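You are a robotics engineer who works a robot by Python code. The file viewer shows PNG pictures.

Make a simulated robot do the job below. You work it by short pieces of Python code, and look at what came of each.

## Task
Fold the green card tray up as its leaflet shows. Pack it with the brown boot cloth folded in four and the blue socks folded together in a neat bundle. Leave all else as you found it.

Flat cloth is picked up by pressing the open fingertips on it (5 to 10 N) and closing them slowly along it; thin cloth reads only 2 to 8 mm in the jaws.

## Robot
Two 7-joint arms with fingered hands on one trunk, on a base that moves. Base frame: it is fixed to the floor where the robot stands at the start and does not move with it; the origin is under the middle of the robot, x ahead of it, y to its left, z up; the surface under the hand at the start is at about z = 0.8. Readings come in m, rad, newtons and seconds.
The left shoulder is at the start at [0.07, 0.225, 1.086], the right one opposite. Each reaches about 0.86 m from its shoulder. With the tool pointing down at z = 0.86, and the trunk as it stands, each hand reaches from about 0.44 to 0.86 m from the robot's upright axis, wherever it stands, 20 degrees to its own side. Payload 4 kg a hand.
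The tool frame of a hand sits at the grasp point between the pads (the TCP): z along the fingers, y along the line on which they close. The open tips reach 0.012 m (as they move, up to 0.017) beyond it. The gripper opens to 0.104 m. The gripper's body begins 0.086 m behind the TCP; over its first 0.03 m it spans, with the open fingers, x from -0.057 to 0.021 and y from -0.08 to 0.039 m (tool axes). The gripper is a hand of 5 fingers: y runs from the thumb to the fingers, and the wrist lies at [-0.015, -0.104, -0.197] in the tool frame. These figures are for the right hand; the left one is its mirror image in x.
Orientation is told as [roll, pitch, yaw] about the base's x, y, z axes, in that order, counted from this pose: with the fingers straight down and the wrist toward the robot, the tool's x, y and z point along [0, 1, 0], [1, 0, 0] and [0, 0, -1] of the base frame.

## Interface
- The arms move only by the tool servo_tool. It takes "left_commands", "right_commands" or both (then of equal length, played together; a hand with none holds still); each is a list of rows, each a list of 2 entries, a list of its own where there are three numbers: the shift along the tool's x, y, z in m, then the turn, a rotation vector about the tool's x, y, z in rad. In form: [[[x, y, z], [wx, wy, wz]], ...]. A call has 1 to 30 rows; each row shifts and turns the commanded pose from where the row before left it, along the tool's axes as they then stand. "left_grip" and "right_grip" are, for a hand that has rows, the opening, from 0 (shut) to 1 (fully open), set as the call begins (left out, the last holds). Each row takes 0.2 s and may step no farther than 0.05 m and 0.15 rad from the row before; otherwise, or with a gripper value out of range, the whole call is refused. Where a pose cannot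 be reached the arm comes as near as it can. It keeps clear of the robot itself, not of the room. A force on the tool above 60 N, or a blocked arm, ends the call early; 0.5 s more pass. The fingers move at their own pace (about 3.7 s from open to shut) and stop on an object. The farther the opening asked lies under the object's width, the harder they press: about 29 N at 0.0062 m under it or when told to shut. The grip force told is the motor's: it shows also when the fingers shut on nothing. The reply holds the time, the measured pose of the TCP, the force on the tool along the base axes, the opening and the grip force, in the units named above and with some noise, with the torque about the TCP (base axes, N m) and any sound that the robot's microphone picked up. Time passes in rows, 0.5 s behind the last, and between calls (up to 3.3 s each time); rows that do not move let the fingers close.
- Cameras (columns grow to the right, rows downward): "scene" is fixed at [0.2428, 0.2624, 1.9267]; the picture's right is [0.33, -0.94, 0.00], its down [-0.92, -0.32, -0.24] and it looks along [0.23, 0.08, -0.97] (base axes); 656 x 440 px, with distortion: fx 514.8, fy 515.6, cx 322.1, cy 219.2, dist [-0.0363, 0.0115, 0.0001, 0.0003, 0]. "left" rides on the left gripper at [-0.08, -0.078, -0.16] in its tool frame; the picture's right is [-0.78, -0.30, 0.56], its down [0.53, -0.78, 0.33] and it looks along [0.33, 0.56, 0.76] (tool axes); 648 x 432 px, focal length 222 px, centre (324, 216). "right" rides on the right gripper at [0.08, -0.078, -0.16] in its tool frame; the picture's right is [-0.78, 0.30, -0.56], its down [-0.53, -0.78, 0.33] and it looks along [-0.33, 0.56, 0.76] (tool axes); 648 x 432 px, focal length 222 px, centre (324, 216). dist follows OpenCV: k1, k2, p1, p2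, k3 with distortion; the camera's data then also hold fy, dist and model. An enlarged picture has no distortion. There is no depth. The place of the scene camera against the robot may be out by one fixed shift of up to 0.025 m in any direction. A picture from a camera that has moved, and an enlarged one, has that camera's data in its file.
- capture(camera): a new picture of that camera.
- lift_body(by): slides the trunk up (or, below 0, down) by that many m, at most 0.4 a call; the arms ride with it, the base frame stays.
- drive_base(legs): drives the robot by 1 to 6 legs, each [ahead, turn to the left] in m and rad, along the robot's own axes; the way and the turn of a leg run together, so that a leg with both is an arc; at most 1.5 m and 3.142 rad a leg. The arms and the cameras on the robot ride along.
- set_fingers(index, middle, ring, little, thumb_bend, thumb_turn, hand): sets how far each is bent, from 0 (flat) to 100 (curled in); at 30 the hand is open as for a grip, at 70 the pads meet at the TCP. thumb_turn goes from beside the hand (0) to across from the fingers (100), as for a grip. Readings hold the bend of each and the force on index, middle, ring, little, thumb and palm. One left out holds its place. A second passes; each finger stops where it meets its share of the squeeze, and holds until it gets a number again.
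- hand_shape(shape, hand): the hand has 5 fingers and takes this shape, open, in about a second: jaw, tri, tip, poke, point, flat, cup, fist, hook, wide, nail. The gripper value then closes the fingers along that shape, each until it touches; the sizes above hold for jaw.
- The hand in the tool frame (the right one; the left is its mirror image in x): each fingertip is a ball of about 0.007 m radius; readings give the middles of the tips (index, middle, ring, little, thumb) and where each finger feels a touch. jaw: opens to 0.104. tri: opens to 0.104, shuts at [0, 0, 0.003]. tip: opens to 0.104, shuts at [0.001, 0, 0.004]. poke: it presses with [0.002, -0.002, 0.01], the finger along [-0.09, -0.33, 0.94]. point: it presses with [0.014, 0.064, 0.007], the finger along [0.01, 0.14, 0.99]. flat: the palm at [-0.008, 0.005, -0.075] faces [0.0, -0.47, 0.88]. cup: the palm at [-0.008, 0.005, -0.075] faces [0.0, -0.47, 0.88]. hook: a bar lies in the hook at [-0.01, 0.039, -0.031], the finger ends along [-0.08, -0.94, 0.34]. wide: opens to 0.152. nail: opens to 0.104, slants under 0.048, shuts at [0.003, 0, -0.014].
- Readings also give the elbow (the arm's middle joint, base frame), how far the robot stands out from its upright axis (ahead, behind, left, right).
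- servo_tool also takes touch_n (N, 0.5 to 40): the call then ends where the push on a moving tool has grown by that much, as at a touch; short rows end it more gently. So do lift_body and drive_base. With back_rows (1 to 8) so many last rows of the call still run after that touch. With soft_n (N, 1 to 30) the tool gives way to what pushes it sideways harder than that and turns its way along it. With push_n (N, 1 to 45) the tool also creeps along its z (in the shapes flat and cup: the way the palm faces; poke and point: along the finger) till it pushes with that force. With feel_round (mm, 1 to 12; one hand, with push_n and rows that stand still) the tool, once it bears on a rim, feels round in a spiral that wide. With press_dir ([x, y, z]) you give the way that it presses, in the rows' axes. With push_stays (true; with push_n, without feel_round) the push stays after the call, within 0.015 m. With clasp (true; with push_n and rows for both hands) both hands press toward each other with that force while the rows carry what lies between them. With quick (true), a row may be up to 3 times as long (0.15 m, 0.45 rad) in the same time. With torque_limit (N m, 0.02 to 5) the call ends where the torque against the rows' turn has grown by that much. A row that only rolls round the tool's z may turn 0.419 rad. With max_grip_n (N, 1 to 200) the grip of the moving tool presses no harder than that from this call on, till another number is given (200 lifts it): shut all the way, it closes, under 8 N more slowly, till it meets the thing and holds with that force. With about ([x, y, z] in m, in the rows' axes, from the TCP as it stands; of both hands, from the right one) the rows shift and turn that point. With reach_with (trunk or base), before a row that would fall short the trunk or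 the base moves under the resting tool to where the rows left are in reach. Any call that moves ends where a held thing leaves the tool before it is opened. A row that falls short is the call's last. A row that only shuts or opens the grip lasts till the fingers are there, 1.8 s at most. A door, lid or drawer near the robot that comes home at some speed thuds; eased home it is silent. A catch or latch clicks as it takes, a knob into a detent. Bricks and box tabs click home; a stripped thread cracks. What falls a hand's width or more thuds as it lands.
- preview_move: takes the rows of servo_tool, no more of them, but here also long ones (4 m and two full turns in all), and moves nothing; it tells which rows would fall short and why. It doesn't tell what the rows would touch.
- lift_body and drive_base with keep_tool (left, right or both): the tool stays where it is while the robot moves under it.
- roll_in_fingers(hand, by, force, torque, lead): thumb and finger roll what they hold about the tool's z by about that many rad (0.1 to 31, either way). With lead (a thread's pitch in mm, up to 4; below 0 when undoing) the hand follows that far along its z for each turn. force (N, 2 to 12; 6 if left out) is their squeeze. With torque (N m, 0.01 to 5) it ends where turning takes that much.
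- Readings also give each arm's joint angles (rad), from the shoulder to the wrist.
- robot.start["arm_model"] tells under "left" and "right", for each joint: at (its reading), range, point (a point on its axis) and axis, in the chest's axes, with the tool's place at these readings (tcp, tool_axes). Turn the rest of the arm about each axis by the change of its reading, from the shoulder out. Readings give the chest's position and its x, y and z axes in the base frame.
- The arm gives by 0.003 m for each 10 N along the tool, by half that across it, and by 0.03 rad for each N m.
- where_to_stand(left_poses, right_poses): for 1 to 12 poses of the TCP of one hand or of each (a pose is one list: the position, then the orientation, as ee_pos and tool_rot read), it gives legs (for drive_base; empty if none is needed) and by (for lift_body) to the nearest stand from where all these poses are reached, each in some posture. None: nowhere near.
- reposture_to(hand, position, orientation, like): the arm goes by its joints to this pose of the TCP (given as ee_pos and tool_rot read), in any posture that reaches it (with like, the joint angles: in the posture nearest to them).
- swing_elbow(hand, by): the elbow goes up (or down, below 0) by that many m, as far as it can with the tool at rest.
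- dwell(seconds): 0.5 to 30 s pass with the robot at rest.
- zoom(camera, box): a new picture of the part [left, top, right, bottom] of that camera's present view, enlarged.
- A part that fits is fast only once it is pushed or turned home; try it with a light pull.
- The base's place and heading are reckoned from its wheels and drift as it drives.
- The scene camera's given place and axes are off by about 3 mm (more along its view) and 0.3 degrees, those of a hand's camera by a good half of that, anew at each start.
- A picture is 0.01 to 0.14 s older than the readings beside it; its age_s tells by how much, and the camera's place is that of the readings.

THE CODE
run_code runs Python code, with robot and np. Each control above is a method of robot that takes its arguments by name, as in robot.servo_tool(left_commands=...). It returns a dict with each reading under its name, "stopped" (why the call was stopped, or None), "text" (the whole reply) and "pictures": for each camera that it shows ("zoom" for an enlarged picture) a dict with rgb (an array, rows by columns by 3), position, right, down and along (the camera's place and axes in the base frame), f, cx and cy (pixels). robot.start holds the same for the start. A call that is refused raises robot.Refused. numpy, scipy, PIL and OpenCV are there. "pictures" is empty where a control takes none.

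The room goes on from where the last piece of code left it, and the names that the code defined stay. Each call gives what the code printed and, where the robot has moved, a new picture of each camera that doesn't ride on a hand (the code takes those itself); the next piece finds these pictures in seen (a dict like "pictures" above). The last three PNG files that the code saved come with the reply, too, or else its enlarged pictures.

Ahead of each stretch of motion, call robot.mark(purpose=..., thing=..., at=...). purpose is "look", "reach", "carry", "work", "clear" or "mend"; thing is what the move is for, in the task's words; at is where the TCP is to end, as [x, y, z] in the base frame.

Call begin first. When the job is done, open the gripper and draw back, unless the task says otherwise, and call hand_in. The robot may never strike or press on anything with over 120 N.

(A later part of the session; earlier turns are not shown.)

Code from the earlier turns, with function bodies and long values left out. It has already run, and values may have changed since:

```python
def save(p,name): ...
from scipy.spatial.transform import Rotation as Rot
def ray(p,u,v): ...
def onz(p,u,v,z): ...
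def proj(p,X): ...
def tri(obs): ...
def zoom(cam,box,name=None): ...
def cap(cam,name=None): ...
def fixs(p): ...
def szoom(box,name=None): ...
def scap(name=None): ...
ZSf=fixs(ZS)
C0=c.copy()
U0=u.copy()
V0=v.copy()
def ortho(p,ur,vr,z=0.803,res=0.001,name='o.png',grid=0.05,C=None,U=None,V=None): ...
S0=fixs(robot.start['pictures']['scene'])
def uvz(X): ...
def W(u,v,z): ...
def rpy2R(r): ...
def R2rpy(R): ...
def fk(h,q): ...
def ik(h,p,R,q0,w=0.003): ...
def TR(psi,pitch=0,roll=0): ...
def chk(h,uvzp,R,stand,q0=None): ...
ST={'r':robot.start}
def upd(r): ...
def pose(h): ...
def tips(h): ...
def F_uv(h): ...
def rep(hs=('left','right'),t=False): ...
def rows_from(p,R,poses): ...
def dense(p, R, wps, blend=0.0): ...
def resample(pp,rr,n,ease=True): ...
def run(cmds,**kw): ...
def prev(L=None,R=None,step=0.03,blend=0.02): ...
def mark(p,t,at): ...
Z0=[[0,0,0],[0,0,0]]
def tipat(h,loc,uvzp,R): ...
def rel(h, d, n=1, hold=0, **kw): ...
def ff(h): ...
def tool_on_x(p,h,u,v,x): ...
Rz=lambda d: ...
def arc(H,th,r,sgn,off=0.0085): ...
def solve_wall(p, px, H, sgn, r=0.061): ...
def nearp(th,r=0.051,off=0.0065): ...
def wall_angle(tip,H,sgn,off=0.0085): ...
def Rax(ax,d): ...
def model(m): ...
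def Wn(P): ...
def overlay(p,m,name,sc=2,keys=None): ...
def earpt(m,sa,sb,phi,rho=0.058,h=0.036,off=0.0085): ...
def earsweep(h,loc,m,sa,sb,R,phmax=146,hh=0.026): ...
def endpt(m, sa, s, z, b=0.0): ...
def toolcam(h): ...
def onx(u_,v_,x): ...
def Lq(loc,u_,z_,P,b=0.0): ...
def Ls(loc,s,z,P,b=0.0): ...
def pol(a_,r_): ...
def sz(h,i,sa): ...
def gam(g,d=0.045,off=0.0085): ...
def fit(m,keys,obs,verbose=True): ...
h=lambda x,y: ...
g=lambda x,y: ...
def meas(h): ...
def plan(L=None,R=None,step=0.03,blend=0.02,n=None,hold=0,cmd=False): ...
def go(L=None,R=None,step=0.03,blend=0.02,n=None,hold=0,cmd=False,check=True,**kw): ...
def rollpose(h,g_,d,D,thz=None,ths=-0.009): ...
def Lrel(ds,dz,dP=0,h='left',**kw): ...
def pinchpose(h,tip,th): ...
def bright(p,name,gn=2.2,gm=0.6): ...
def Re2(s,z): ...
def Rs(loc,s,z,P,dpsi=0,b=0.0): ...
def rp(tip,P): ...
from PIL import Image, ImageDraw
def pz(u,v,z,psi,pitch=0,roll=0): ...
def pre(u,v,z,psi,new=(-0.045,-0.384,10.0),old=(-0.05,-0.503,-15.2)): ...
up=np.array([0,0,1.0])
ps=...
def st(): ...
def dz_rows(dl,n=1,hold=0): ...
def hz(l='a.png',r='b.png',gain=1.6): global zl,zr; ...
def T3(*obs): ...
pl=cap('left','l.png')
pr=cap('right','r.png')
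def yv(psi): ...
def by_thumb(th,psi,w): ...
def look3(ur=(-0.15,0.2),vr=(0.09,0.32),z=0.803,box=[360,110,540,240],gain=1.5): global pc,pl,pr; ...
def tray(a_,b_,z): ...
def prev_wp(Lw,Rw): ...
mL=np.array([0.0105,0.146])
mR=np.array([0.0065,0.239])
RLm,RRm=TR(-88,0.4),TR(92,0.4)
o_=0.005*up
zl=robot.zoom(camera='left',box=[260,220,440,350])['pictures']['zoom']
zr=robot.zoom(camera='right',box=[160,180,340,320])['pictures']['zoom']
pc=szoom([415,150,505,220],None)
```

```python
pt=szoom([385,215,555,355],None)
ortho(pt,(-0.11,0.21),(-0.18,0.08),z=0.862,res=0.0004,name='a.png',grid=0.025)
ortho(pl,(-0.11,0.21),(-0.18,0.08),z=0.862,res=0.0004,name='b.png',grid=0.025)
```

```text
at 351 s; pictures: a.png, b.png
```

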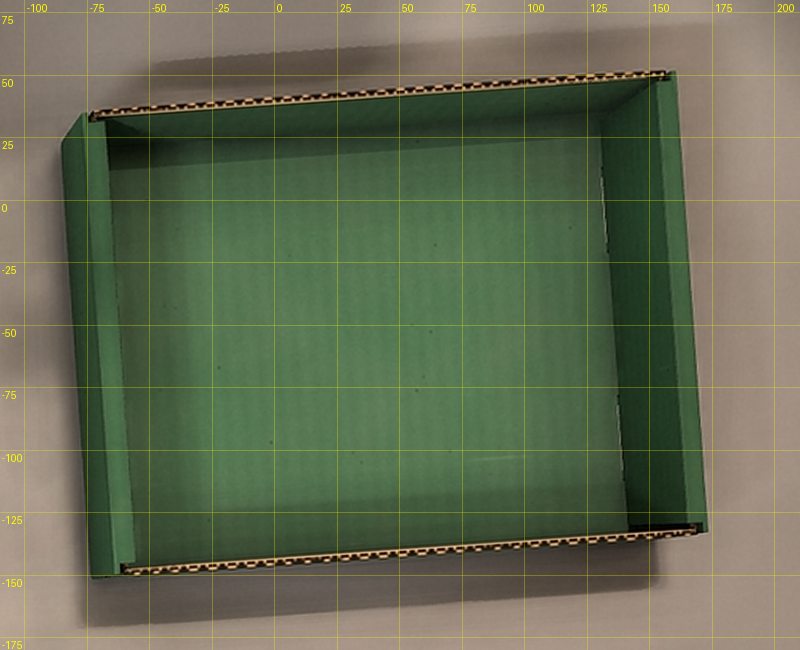

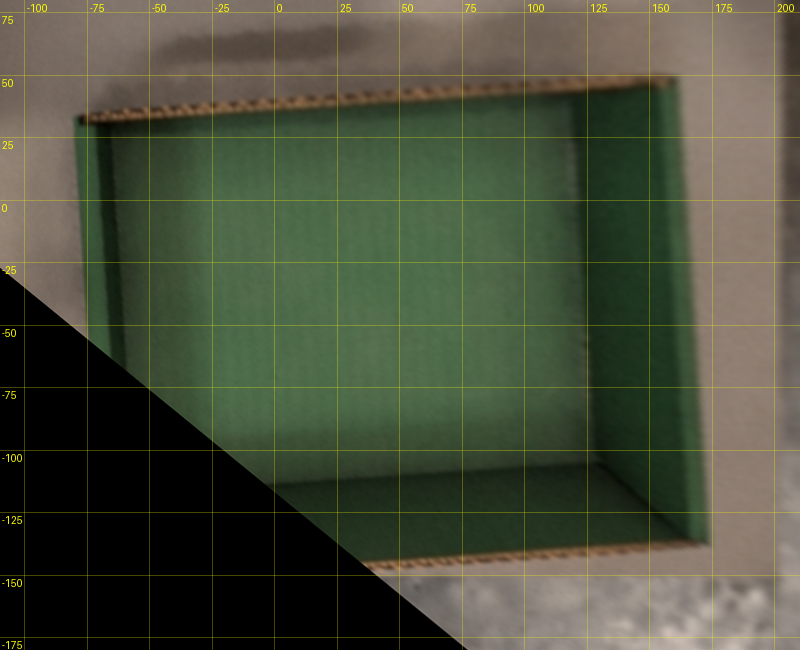

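```python
ca,sa_=np.cos(np.radians(4.0)),np.sin(np.radians(4.0))
def tray(a_,b_,z): return W(0.048+a_*ca-b_*sa_,-0.05+a_*sa_+b_*ca,z)
RLt,RRt=TR(-88+2,0.4),TR(92+2,0.4)
mark('carry','brown boot cloth',tray(0.06,-0.053,0.912))
path=[(0.16,0.09,1.012),(0.187,0.0,1.0),(0.187,0.0,0.922),(0.085,0.0,0.918),(0.06,0.0,0.912)]
Lw=[(tray(a_,b_-0.053,z),RLt) for a_,b_,z in path]; Rw=[(tray(a_,b_+0.041,z),RRt) for a_,b_,z in path]
print(prev_wp(Lw,Rw))
go(Lw,Rw,step=0.019,blend=0.025,hold=1); st()
look3(box=[385,200,565,350]); bright(pc,'a.png',1.3)
```

```text
left hand would fall short: row 2, 3 (row 2: the arm would meet the robot's body; short by 0.056 m and 0.0 rad; another posture of the arm reaches the last pose; with reach_with the robot looks for a place from which the rows are in reach)
left fingertips at the last pose, as now bent (base frame): [[0.425, -0.052, 0.909], [0.445, -0.052, 0.906], [0.458, -0.04, 0.912], [0.471, -0.037, 0.924], [0.436, -0.043, 0.91]]
right fingertips at the last pose, as now bent (base frame): [[0.513, -0.017, 0.908], [0.534, -0.013, 0.908], [0.548, -0.011, 0.913], [0.561, -0.005, 0.925], [0.524, -0.03, 0.909]]
Traceback (most recent call last):
  File "code133", line 8, in <module>
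    go(Lw,Rw,step=0.019,blend=0.025,hold=1); st()
    ~~^^^^^^^^^^^^^^^^^^^^^^^^^^^^^^^^^^^^^
  File "code62", line 25, in go
    if 'every row' not in t: raise RuntimeError(t)
                             ^^^^^^^^^^^^^^^^^^^^^
RuntimeError: left hand would fall short: row 15, 16, 17, 18 (row 15: the arm would meet the robot's body; short by 0.015 m and 0.0 rad; another posture of the arm reaches the last pose; with reach_with the robot looks for a place from which the rows are in reach)
left fingertips at the last pose, as now bent (base frame): [[0.425, -0.052, 0.91], [0.444, -0.051, 0.906], [0.457, -0.04, 0.912], [0.471, -0.037, 0.924], [0.436, -0.043, 0.91]]
right fingertips at the last pose, as now bent (base frame): [[0.513, -0.017, 0.908], [0.534, -0.013, 0.908], [0.549, -0.011, 0.913], [0.561, -0.005, 0.925], [0.524, -0.031, 0.909]]
at 351 s; pictures: scene
```

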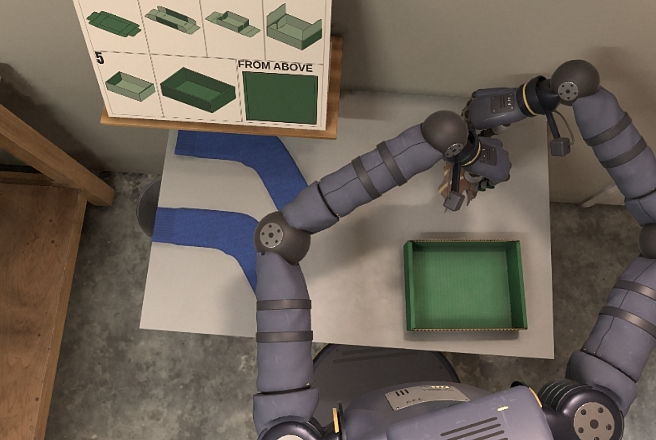

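```python
path=[(-0.13,0.12,1.012),(-0.168,0.0,1.005),(-0.168,0.0,0.94),(-0.095,0.0,0.925),(-0.06,0.0,0.915)]
Lw=[(tray(a_,b_-0.053,z),RLt) for a_,b_,z in path]; Rw=[(tray(a_,b_+0.041,z),RRt) for a_,b_,z in path]
fin=[(-0.015,-0.005,0.87),(0.035,-0.007,0.825)]
print(prev_wp(Lw+[(tray(a_,b_-0.053,z),RLt) for a_,b_,z in fin],Rw+[(tray(a_,b_+0.041,z),RRt) for a_,b_,z in fin]))
mark('carry','brown boot cloth',tray(-0.06,-0.053,0.915))
go(Lw,Rw,step=0.018,blend=0.025,hold=1); st()
look3(box=[365,200,545,350]); bright(pc,'a.png',1.3)
```

```text
every row is in reach
left fingertips at the last pose, as now bent (base frame): [[0.41, -0.031, 0.822], [0.43, -0.03, 0.819], [0.442, -0.018, 0.825], [0.456, -0.016, 0.837], [0.421, -0.021, 0.823]]
right fingertips at the last pose, as now bent (base frame): [[0.498, 0.004, 0.821], [0.519, 0.008, 0.821], [0.533, 0.01, 0.826], [0.546, 0.016, 0.838], [0.509, -0.009, 0.822]]
left [-0.0102 -0.1078  0.9157] w 0.0 gf 19.7 F [1.2, 0.2, 0.0] ff [0.1, 0.1, 0.0, 0.1, 0.1, 0.0]
right [-0.0134 -0.0144  0.915 ] w 0.0 gf 19.6 F [-0.8, 0.9, 0.2] ff [0.0, 0.1, 0.1, 0.0, 0.0, 0.1]
stopped None heard None t 357.6
at 358 s; pictures: scene, l.png, r.png, a.png
```

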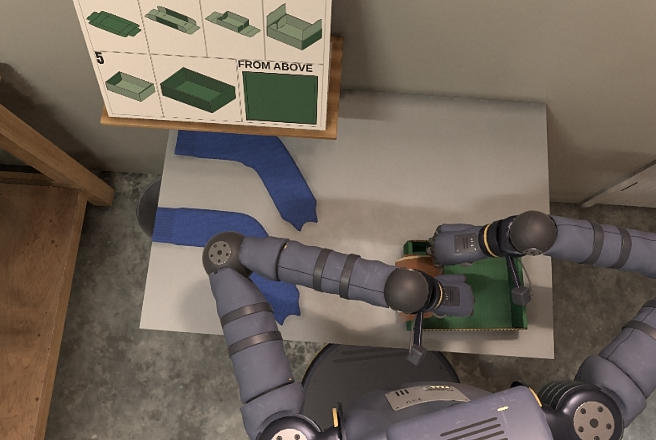

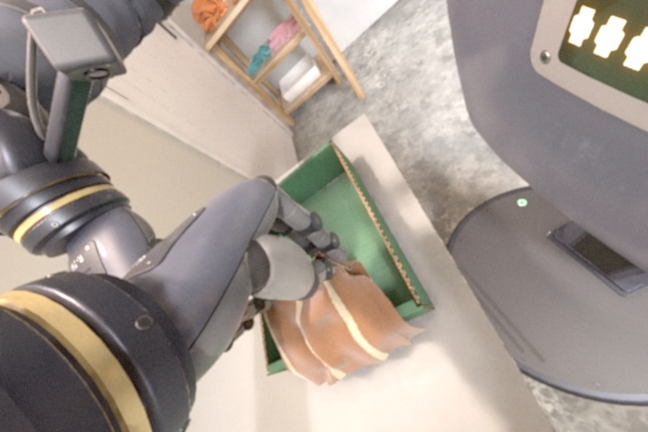

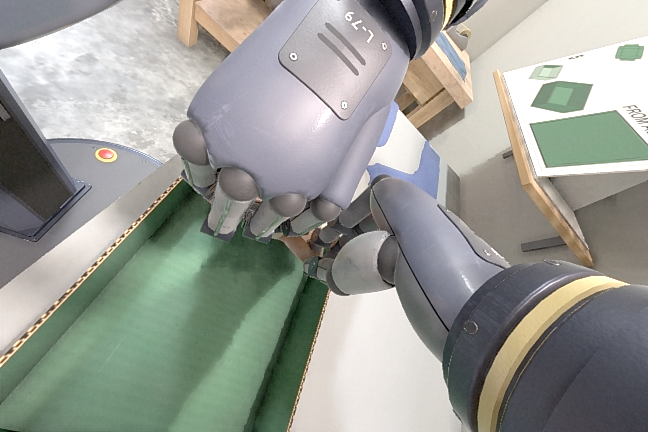

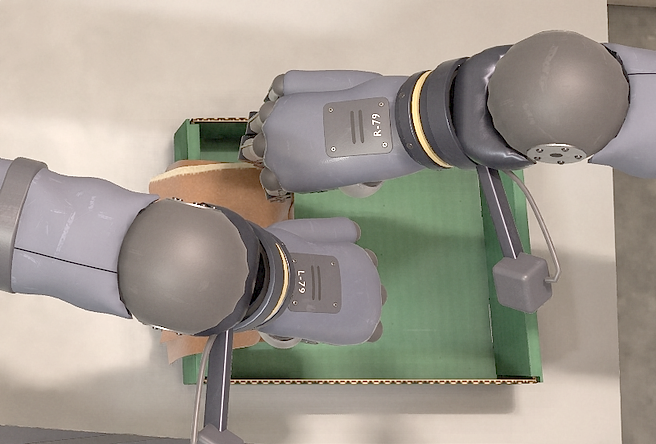

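```python
mark('carry','brown boot cloth',tray(0.024,-0.0615,0.824))
fin=[(-0.025,-0.009,0.888),(0.018,-0.009,0.85),(0.024,-0.009,0.824)]
go([(tray(a_,b_-0.0525,z),RLt) for a_,b_,z in fin],[(tray(a_,b_+0.041,z),RRt) for a_,b_,z in fin],step=0.011,blend=0.015,hold=1,cmd=True); st()
look3(box=[365,200,545,350]); bright(pc,'a.png',1.3)
```

```text
left [ 0.0744 -0.111   0.8247] w 0.0 gf 20.0 F [2.1, 0.6, 1.5] ff [0.0, 0.1, 0.0, 0.1, 0.1, 0.0]
right [ 0.0709 -0.0172  0.8243] w 0.0 gf 20.2 F [-3.2, 0.1, 2.7] ff [0.0, 0.0, 0.1, 0.0, 0.1, 0.0]
stopped None heard None t 360.7
at 361 s; pictures: scene, l.png, r.png, a.png
```

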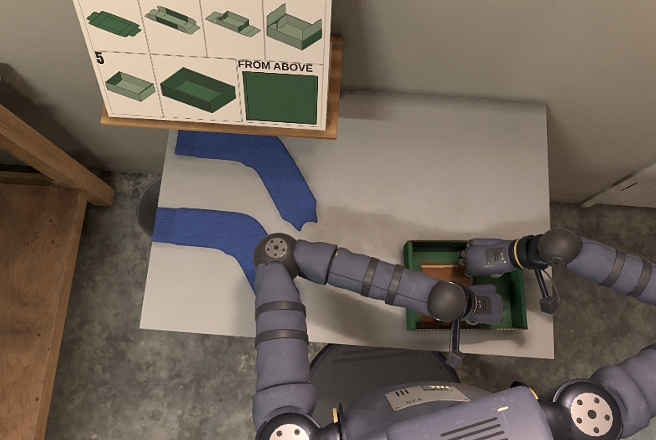

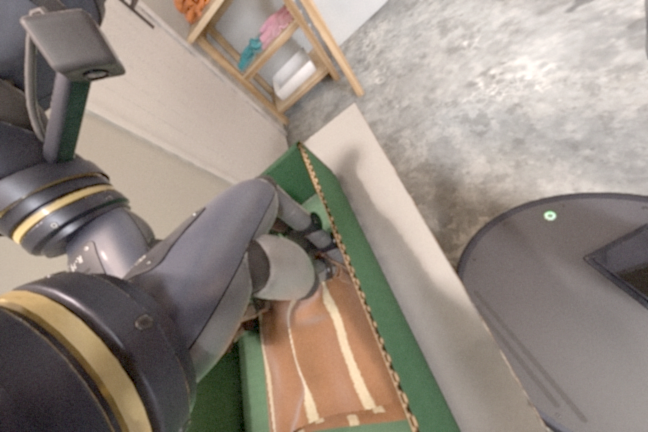

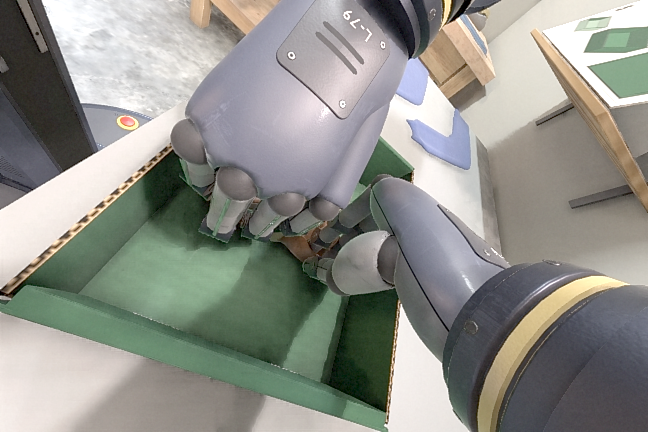

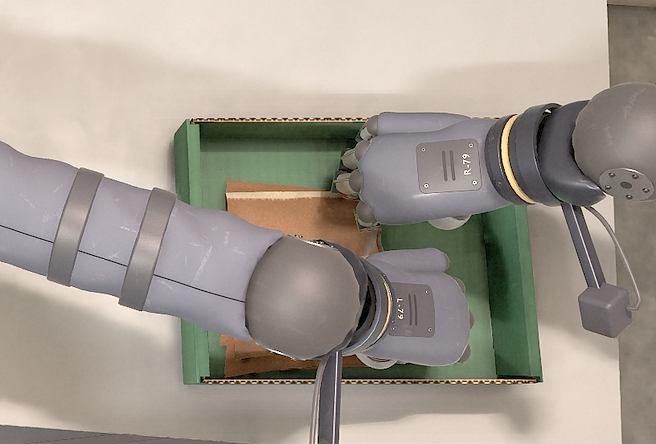

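```python
mark('clear','brown boot cloth',tray(0.05,-0.0615,0.9))
go([(tray(0.045,-0.0615,0.823),RLt)],[(tray(0.045,0.032,0.823),RRt)],n=7,cmd=True,left_grip=0.36,right_grip=0.36); st()
fin=[(0.052,0.85),(0.05,0.9)]
go([(tray(a_,-0.0615,z),RLt) for a_,z in fin],[(tray(a_,0.032,z),RRt) for a_,z in fin],step=0.018,blend=0.01,cmd=True); st()
look3(box=[365,200,545,350]); bright(pc,'a.png',1.3)
```

```text
left [ 0.0952 -0.1095  0.8232] w 0.0378 gf 0.1 F [-0.9, 1.4, -0.5] ff [0.0, 0.0, 0.1, 0.1, 0.0, 0.1]
right [ 0.0923 -0.0157  0.8236] w 0.0396 gf 0.0 F [-1.2, -0.2, 1.4] ff [0.0, 0.0, 0.0, 0.1, 0.0, 0.0]
stopped None heard None t 362.6
left [ 0.1007 -0.1094  0.9005] w 0.0378 gf 0.1 F [-1.1, -0.7, 0.3] ff [0.1, 0.0, 0.1, 0.0, 0.1, 0.1]
right [ 0.097  -0.0154  0.9008] w 0.0396 gf 0.0 F [-1.4, 0.5, -0.3] ff [0.1, 0.0, 0.0, 0.0, 0.1, 0.0]
stopped None heard None t 364.2
at 364 s; pictures: scene, l.png, r.png, a.png
```

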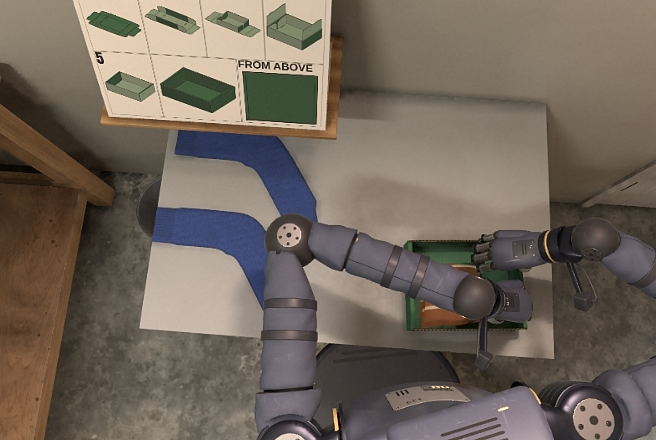

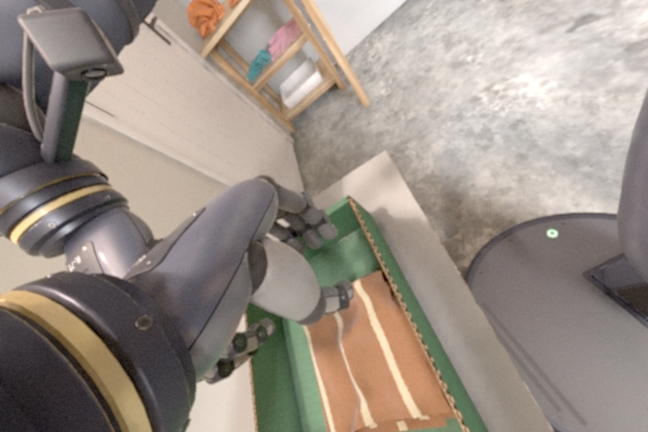

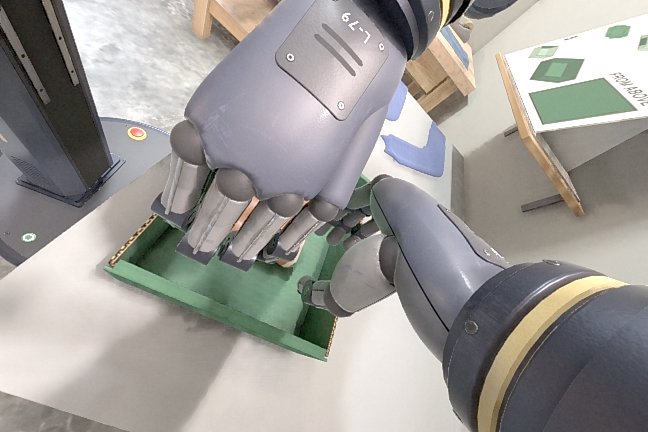

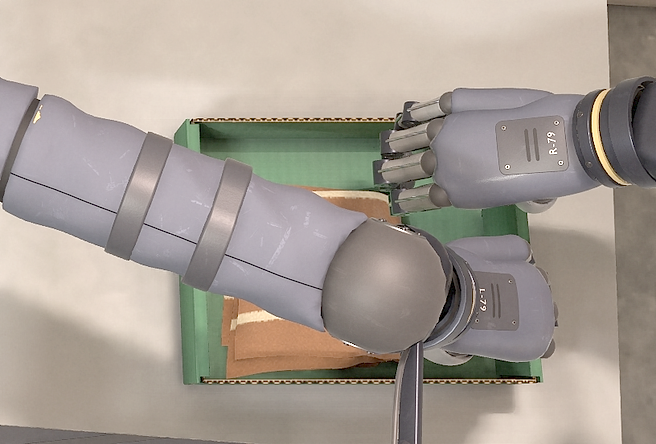

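```python
ps2=szoom([130,100,350,340],None)
import cv2
def orth_arr(P,ur,vr,z,res):
    us=np.arange(ur[0],ur[1],res); vs=np.arange(vr[1],vr[0],-res)
    UU,VV=np.meshgrid(us,vs)
    X=np.stack([C0[0]+UU*U0[0]+VV*V0[0],C0[1]+UU*U0[1]+VV*V0[1],np.full_like(UU,z)],-1).reshape(-1,3)
    px=np.array(proj(P,X)).reshape(UU.shape+(2,)).astype(np.float32)
    return cv2.remap(np.array(P['rgb']),px[...,0],px[...,1],cv2.INTER_LINEAR),us,vs
def bluemask(im):
    im=im.astype(float); return (im[...,2]>1.35*im[...,0]+4)&(im[...,2]>1.15*im[...,1])
ur_,vr_=(-0.68,-0.22),(-0.2,0.34)
A1,us,vs=orth_arr(ps,ur_,vr_,0.803,0.001); A2,_,_=orth_arr(ps2,ur_,vr_,0.803,0.001)
Sall=fixs(robot.start['pictures']['scene']) if False else S0
A0,_,_=orth_arr(ZSf,ur_,vr_,0.803,0.001)
Mk=bluemask(A1)|bluemask(A2)
zr=robot.zoom(camera='right',box=[360,70,470,190])['pictures']['zoom']; bright(zr,'b.png',1.3)
ortho(ps2,ur_,vr_,z=0.803,res=0.0007,name='a.png')
ortho(zr,ur_,vr_,z=0.803,res=0.0007,name='c.png')
```

```text
at 364 s; pictures: b.png, a.png, c.png
```

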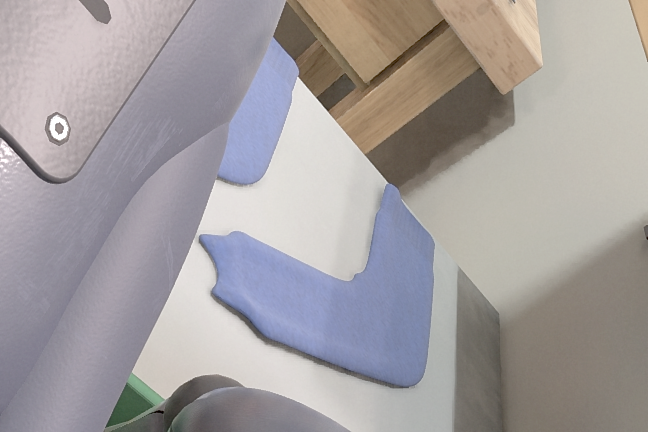

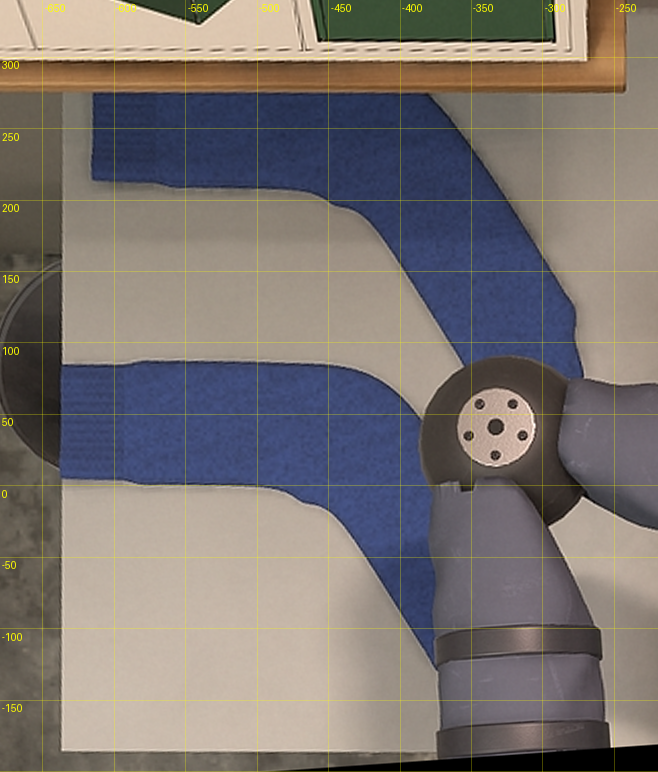

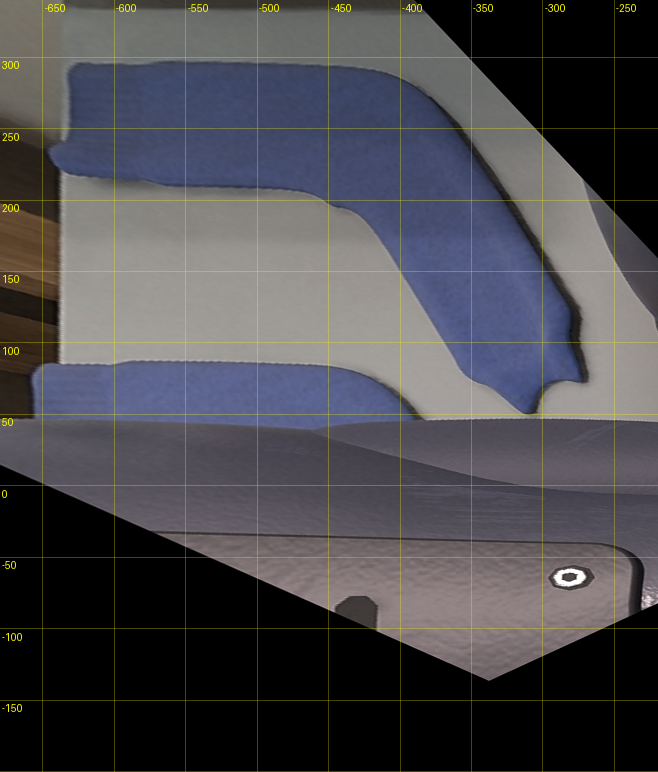

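```python
D_=np.array([-0.0215,-0.209])
sL=np.array([-0.58,0.226]); sR=np.array([-0.305,0.083])
for psR in (33,45,60,75):
    RLk,RRk=TR(0,7),TR(psR,7)
    Lw=[(W(-0.2,-0.03,0.92),TR(-50,2)),(W(-0.55,0.13,0.88),RLk),(W(*sL,0.815),RLk),(W(sL[0],0.15,0.9),RLk),(W(*(sL+D_),0.9),RLk),(W(*(sL+D_),0.825),RLk)]
    Rw=[(W(0.0,0.03,0.92),TR(80,2)),(W(-0.27,0.05,0.88),RRk),(W(*sR,0.815),RRk),(W(sR[0],0.0,0.9),RRk),(W(*(sR+D_),0.9),RRk),(W(*(sR+D_),0.825),RRk)]
    print(psR,prev_wp(Lw,Rw).split('\n')[0])
```

```text
33 every row is in reach
45 every row is in reach
60 every row is in reach
75 every row is in reach
at 364 s; pictures: scene
```

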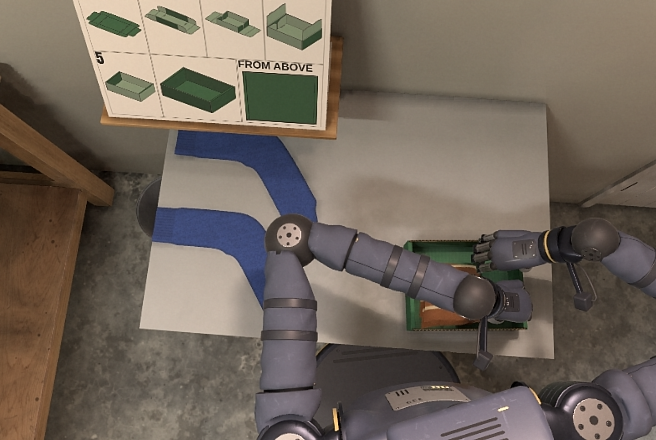

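```python
psR=35
RLk,RRk=TR(0,7),TR(psR,7)
mark('reach','blue socks',W(-0.578,0.15,0.855))
Lw=[(W(-0.2,-0.05,0.915),TR(-50,3)),(W(-0.578,0.15,0.855),RLk)]
Rw=[(W(-0.04,0.02,0.915),TR(72,3)),(W(-0.292,0.062,0.86),RRk)]
go(Lw,Rw,step=0.036,blend=0.08,left_grip=0.43,right_grip=0.43); st()
print(ST['r']['left_elbow'],ST['r']['right_elbow'])
look3(); pt=szoom([385,215,555,355],None); bright(pt,'a.png',1.3)
```

```text
left [-0.5784  0.1485  0.8533] w 0.0432 gf 0.1 F [-1.7, -1.0, 0.2] ff [0.0, 0.0, 0.1, 0.0, 0.1, 0.1]
right [-0.2919  0.0623  0.8599] w 0.045 gf 0.1 F [-0.5, -0.8, -0.6] ff [0.1, 0.0, 0.0, 0.0, 0.1, 0.0]
stopped None heard None t 369.1
[0.063, 0.588, 1.063] [0.566, 0.004, 1.055]
at 369 s; pictures: scene, l.png, r.png, a.png
```

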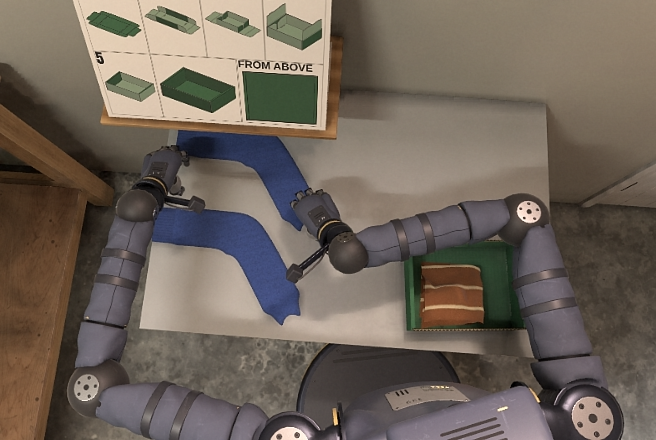

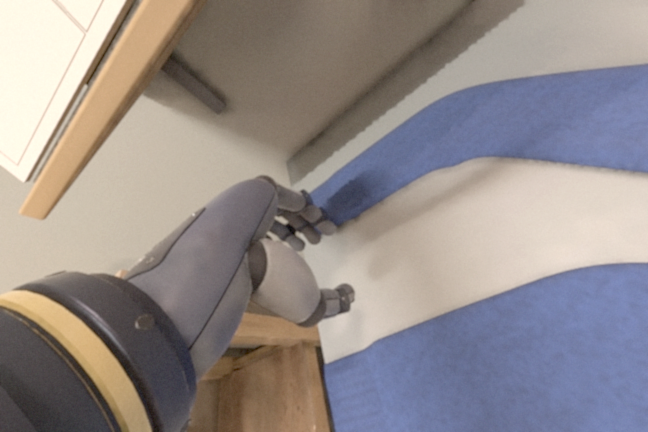

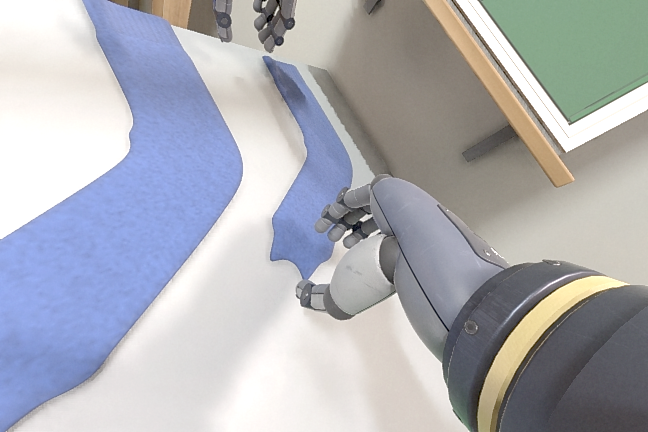

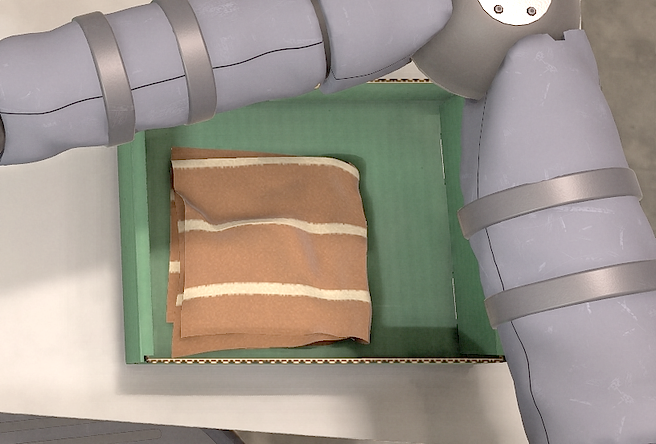

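```python
zr=robot.zoom(camera='right',box=[230,20,380,120])['pictures']['zoom']; bright(zr,'a.png',1.4)
zr2=robot.zoom(camera='right',box=[240,190,360,300])['pictures']['zoom']; bright(zr2,'b.png',1.4)
ortho(pl,(-0.66,-0.42),(0.04,0.32),z=0.803,res=0.0005,name='c.png',grid=0.025)
for z in (0.80,0.803,0.806): print(z,np.round(uvz(onz(pr,271,259,z)),4),np.round(uvz(onz(pr,304,280,z)),4),np.round(uvz(onz(ps2,0,0,z)),4))
```

```text
0.8 [-0.3133  0.0543  0.8   ] [-0.276   0.0769  0.8   ] [-0.9043  0.3335  0.8   ]
0.803 [-0.3131  0.0526  0.803 ] [-0.2764  0.0749  0.803 ] [-0.9026  0.3321  0.803 ]
0.806 [-0.3129  0.051   0.806 ] [-0.2767  0.0729  0.806 ] [-0.9008  0.3307  0.806 ]
at 369 s; pictures: a.png, b.png, c.png
```

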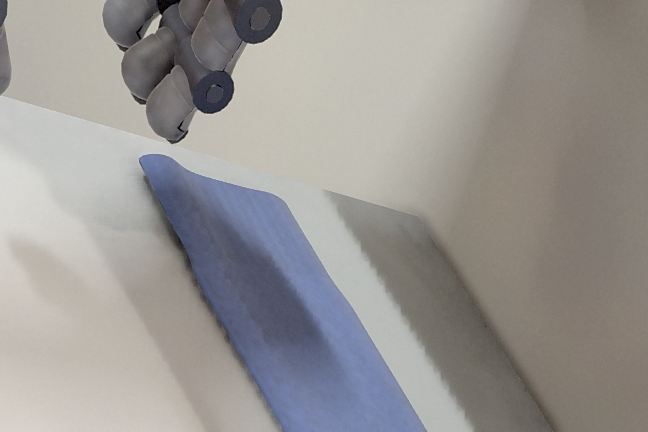

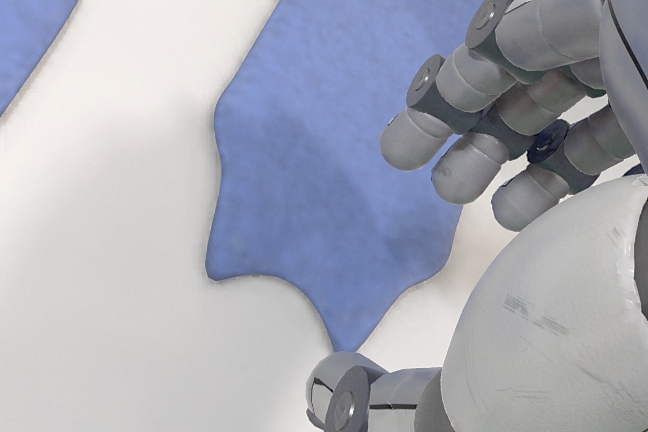

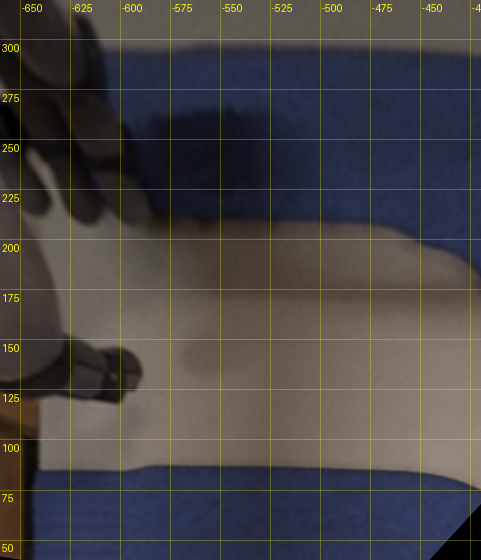

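```python
pL,RL=meas('left')
cam=RL.T@(np.array(pl['position'])-pL)
def inplane(u,v,x0=0.015):
    d=np.array(pl['along'])+(u-pl['cx'])/pl['f']*np.array(pl['right'])+(v-pl['cy'])/pl['f']*np.array(pl['down']); d=RL.T@d
    t=(x0-cam[0])/d[0]; return np.round(cam+t*d,3)
for uv in [(262,177),(215,200),(170,235),(130,265),(118,275),(75,273),(30,283),(0,296)]: print(uv,inplane(*uv),inplane(*uv,x0=0.0))
# shelf's lower front edge, from two cameras
def on_v(P,u,v,z): return np.round(uvz(onz(P,u,v,z)),3)
for z in (0.99,1.0,1.01): print(z,on_v(pl,44,218,z),on_v(pl,195,0,z))
print(uvz(np.array(pl['position'])))
for (v,pt_) in [(0.226,7),(0.236,10),(0.244,8),(0.244,14)]:
    R_=TR(0,pt_); print(v,pt_,np.round(R_.T@(W(-0.58,0.186,1.0)-W(-0.58,v,0.815)),3))
```

```text
(262, 177) [ 0.015  0.083 -0.047] [ 0.     0.058 -0.065]
(215, 200) [ 0.015  0.029 -0.095] [ 0.     0.012 -0.105]
(170, 235) [ 0.015 -0.005 -0.118] [ 0.    -0.016 -0.125]
(130, 265) [ 0.015 -0.023 -0.131] [ 0.    -0.031 -0.135]
(118, 275) [ 0.015 -0.027 -0.133] [ 0.    -0.035 -0.137]
(75, 273) [ 0.015 -0.028 -0.144] [ 0.    -0.036 -0.146]
(30, 283) [ 0.015 -0.032 -0.152] [ 0.    -0.039 -0.153]
(0, 296) [ 0.015 -0.036 -0.156] [ 0.    -0.043 -0.156]
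0.99 [-0.136 -0.2    0.99 ] [-0.443 -0.262  0.99 ]
1.0 [-0.42  -0.002  1.   ] [-0.487 -0.015  1.   ]
1.01 [-0.704  0.197  1.01 ] [-0.531  0.232  1.01 ]
[-0.4994  0.054   1.0028]
0.226 7 [-0.    -0.017 -0.188]
0.236 10 [ 0.    -0.017 -0.191]
0.244 8 [-0.    -0.032 -0.191]
0.244 14 [-0.    -0.012 -0.194]
at 369 s; pictures: none, as the robot has not moved
```

```python
sL=np.array([-0.58,0.234]); sR=np.array([-0.3177,0.1037])
RLk,RRk=TR(0,5),TR(35,0.4)
mark('reach','blue socks',W(*sL,0.814))
go([(W(sL[0],0.19,0.832),RLk),(W(*sL,0.826),RLk),(W(*sL,0.8125),RLk)],[(W(*sR,0.84),RRk),(W(*sR,0.8145),RRk)],step=0.012,blend=0.008,hold=2,cmd=True,left_grip=0.047/0.104,right_grip=0.046/0.104); st()
hz(); print([np.round(x,4) for x in tips('left')],[np.round(x,4) for x in tips('right')])
```

```text
left [-0.5803  0.2329  0.8152] w 0.0457 gf 0.1 F [-1.01, 0.45, 7.15] ff [0.0, 0.0, 0.0, 0.0, 6.3, 0.1]
right [-0.3174  0.1044  0.8142] w 0.045 gf 0.1 F [-1.5, 0.62, 0.77] ff [0.0, 0.1, 0.0, 0.1, 0.0, 0.1]
stopped None heard None t 372.6
[array([-0.5751,  0.2631,  0.8134]), array([-0.5908,  0.263 ,  0.8137]), array([-0.6086,  0.2643,  0.8177]), array([-0.6239,  0.2644,  0.8307]), array([-0.5809,  0.2021,  0.8093])] [array([-0.3385,  0.1254,  0.8102]), array([-0.3259,  0.1351,  0.8107]), array([-0.3125,  0.145 ,  0.8146]), array([-0.3011,  0.1545,  0.8259]), array([-0.2995,  0.079 ,  0.8102])]
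at 373 s; pictures: scene, a.png, b.png
```

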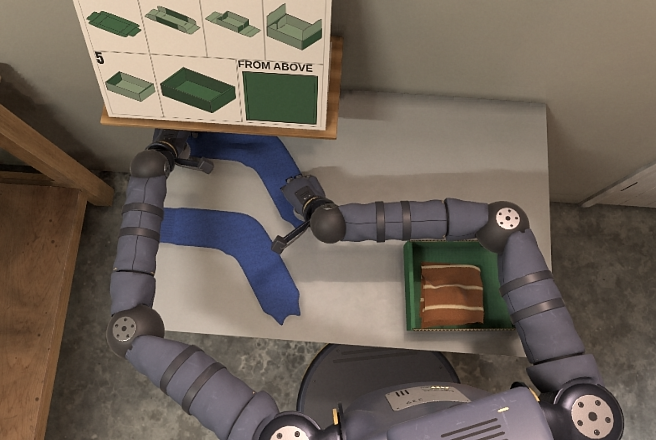

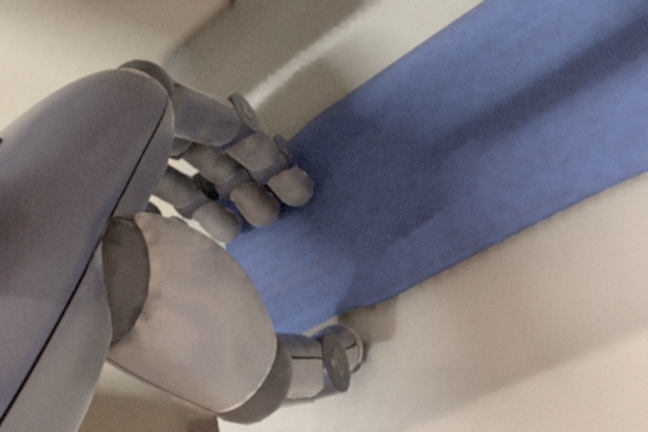

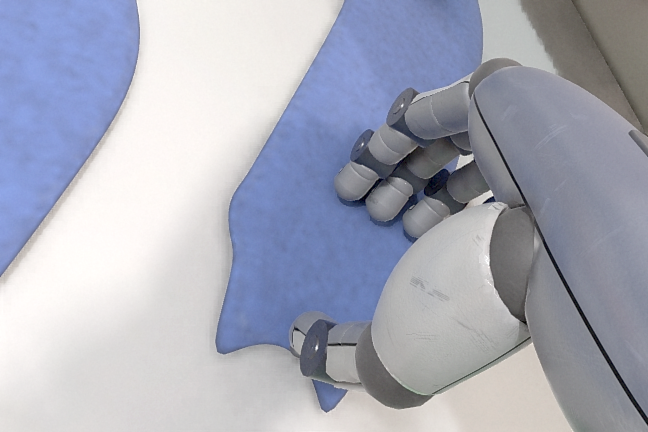

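```python
sL=np.array([-0.58,0.231]); RLk=TR(0,1.5)
go([(W(*sL,0.8095),RLk)],[(W(*sR,0.8095),RRk)],n=2,hold=2,cmd=True); st()
print([np.round(x,4) for x in tips('left')],[np.round(x,4) for x in tips('right')])
print(ST['r'].get('left_touch'),ST['r']['left_wrist_torque'])
```

```text
left [-0.5798  0.2305  0.8127] w 0.0468 gf 0.0 F [1.34, 2.33, 5.01] ff [0.1, 0.0, 0.1, 0.1, 3.7, 0.1]
right [-0.3185  0.1047  0.8127] w 0.045 gf 0.0 F [-1.0, -1.48, 8.27] ff [0.0, 0.1, 0.1, 0.0, 0.1, 0.1]
stopped None heard None t 373.9
[array([-0.5746,  0.2606,  0.8094]), array([-0.5908,  0.2609,  0.8098]), array([-0.6081,  0.262 ,  0.8135]), array([-0.6235,  0.2628,  0.8263]), array([-0.5786,  0.1989,  0.8086])] [array([-0.3408,  0.1263,  0.8088]), array([-0.3269,  0.1354,  0.8093]), array([-0.3136,  0.1453,  0.8131]), array([-0.3021,  0.1548,  0.8245]), array([-0.3   ,  0.0804,  0.809 ])]
[None, None, None, None, [-0.0051, -0.0346, 0.0112]] [0.07, -0.02, 0.03]
at 374 s; pictures: scene
```

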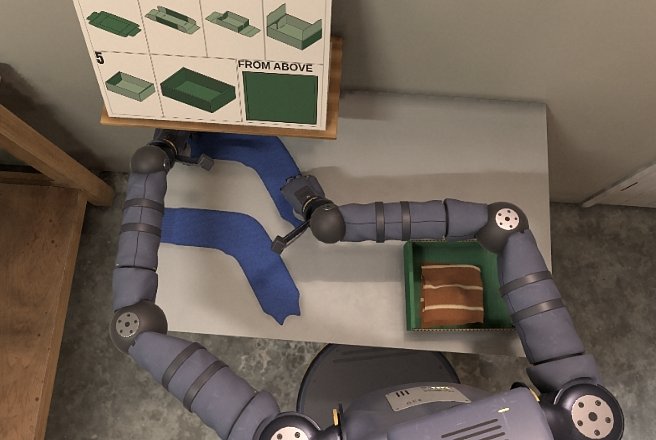

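```python
mark('work','blue socks',W(*sL,0.812))
RLk2=TR(0,0.6); rv=list(map(float,Rot.from_matrix(RLk.T@RLk2).as_rotvec())); RLk=RLk2
upd(robot.servo_tool(left_commands=[[[0,0,0.0015],rv]]+[Z0]*9,right_commands=[Z0]*10,left_grip=0,right_grip=0,push_n=8,max_grip_n=20)); st()
hz()
```

```text
left [-0.5782  0.2304  0.8133] w 0.0 gf 19.9 F [0.61, 0.35, 8.28] ff [0.0, 0.1, 0.0, 0.0, 3.1, 0.0]
right [-0.3185  0.1044  0.813 ] w 0.0 gf 20.3 F [-1.72, -0.05, 8.13] ff [0.0, 0.0, 0.0, 0.0, 0.1, 0.0]
stopped None heard None t 376.4
at 377 s; pictures: scene, a.png, b.png
```

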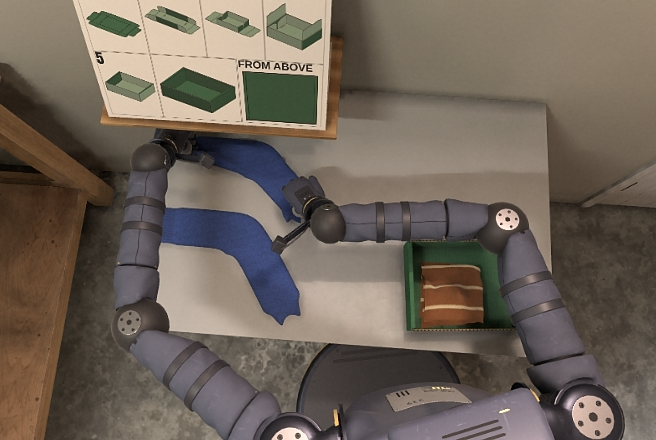

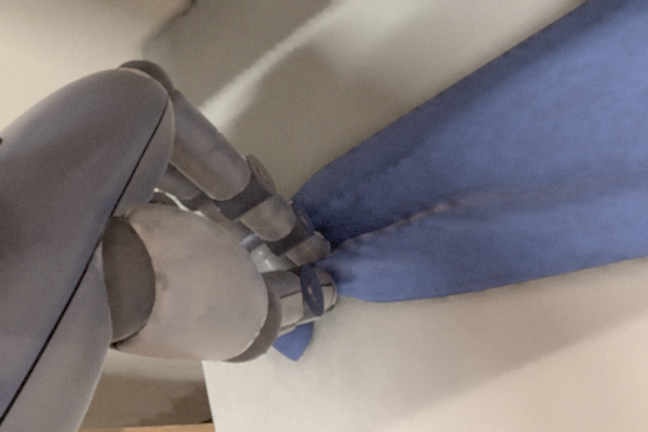

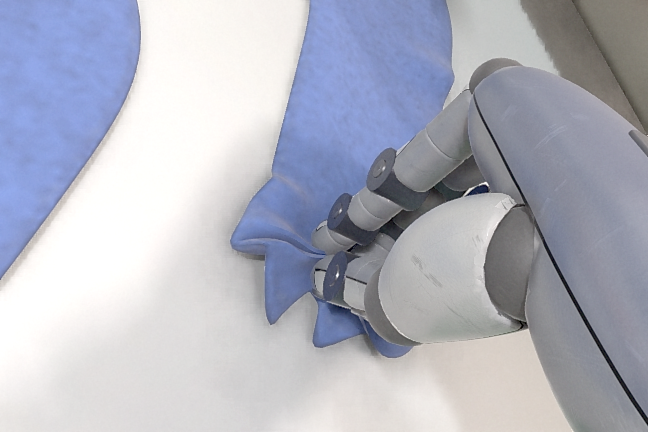

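```python
tL=np.array([-0.5997,0.0365]); tR=np.array([-0.354,-0.085])
mark('carry','blue socks',W(tL[0],tL[1]+0.025,0.885))
o_=0.0045*up
pL,RL=meas('left'); pR,RR=meas('right')
Lw=[(W(-0.578,0.222,0.822)+o_,RLk),(W(-0.583,0.165,0.835)+o_,RLk),(W(-0.592,0.105,0.905)+o_,RLk),(W(tL[0],tL[1]+0.025,0.905)+o_,RLk)]
Rw=[(W(-0.320,0.097,0.825)+o_,RRk),(W(-0.33,0.04,0.845)+o_,RRk),(W(-0.344,-0.017,0.905)+o_,RRk),(W(tR[0],tR[1]+0.025,0.905)+o_,RRk)]
go(Lw,Rw,step=0.014,blend=0.02,hold=1); st()
look3(ur=(-0.68,-0.22),vr=(-0.2,0.25),box=[130,130,350,340])
```

```text
left [-0.6008  0.0612  0.9039] w 0.0 gf 20.1 F [0.7, 0.6, -0.2] ff [0.0, 0.1, 0.0, 0.0, 0.1, 0.0]
right [-0.3548 -0.0586  0.9062] w 0.0 gf 19.9 F [-0.9, 0.3, -0.2] ff [0.1, 0.0, 0.0, 0.0, 0.0, 0.1]
stopped None heard None t 380.6
at 381 s; pictures: scene, l.png, r.png, a.png
```

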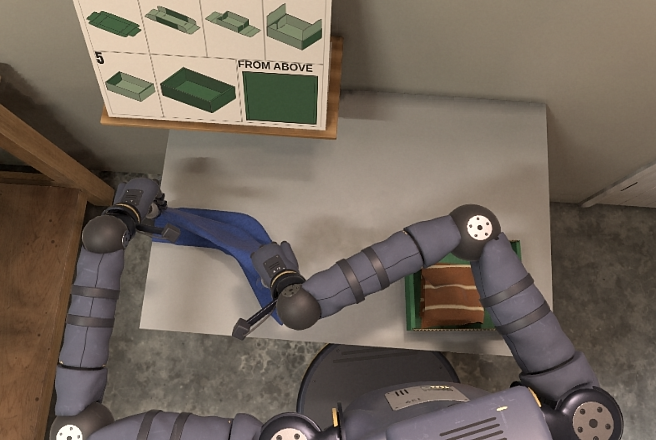

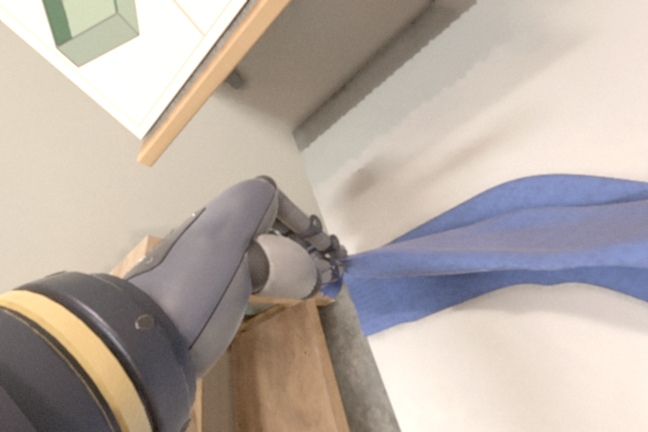

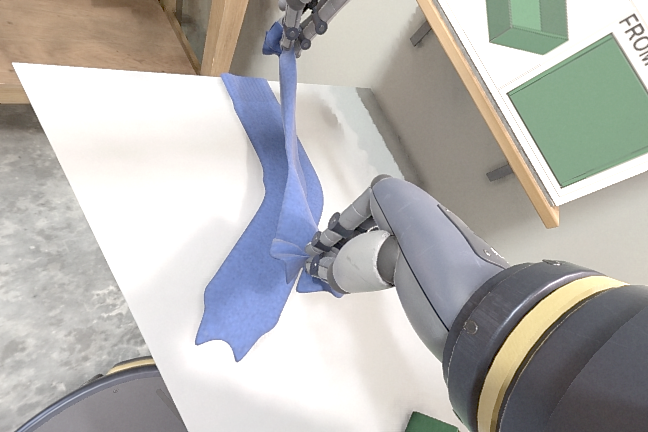

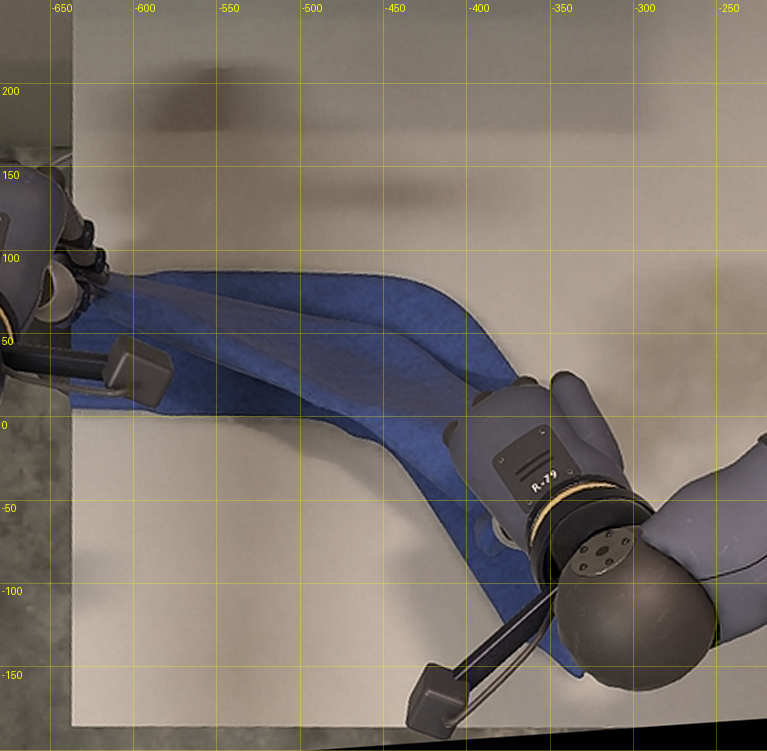

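```python
ortho(pl,(-0.62,-0.3),(-0.1,0.15),z=0.804,res=0.0005,name='b.png',grid=0.025)
zr=robot.zoom(camera='right',box=[200,20,380,300])['pictures']['zoom']
ortho(zr,(-0.62,-0.3),(-0.1,0.15),z=0.804,res=0.0005,name='c.png',grid=0.025)
ortho(pc,(-0.62,-0.3),(-0.1,0.15),z=0.804,res=0.0005,name='a.png',grid=0.025)
for n_ in 'abc':
    im=np.array(Image.open(n_+'.png').convert('RGB')).astype(float)
    if n_!='x': Image.fromarray(np.clip(im*1.6,0,255).astype(np.uint8)).save(n_+'.png')
```

```text
at 381 s; pictures: a.png, b.png, c.png
```

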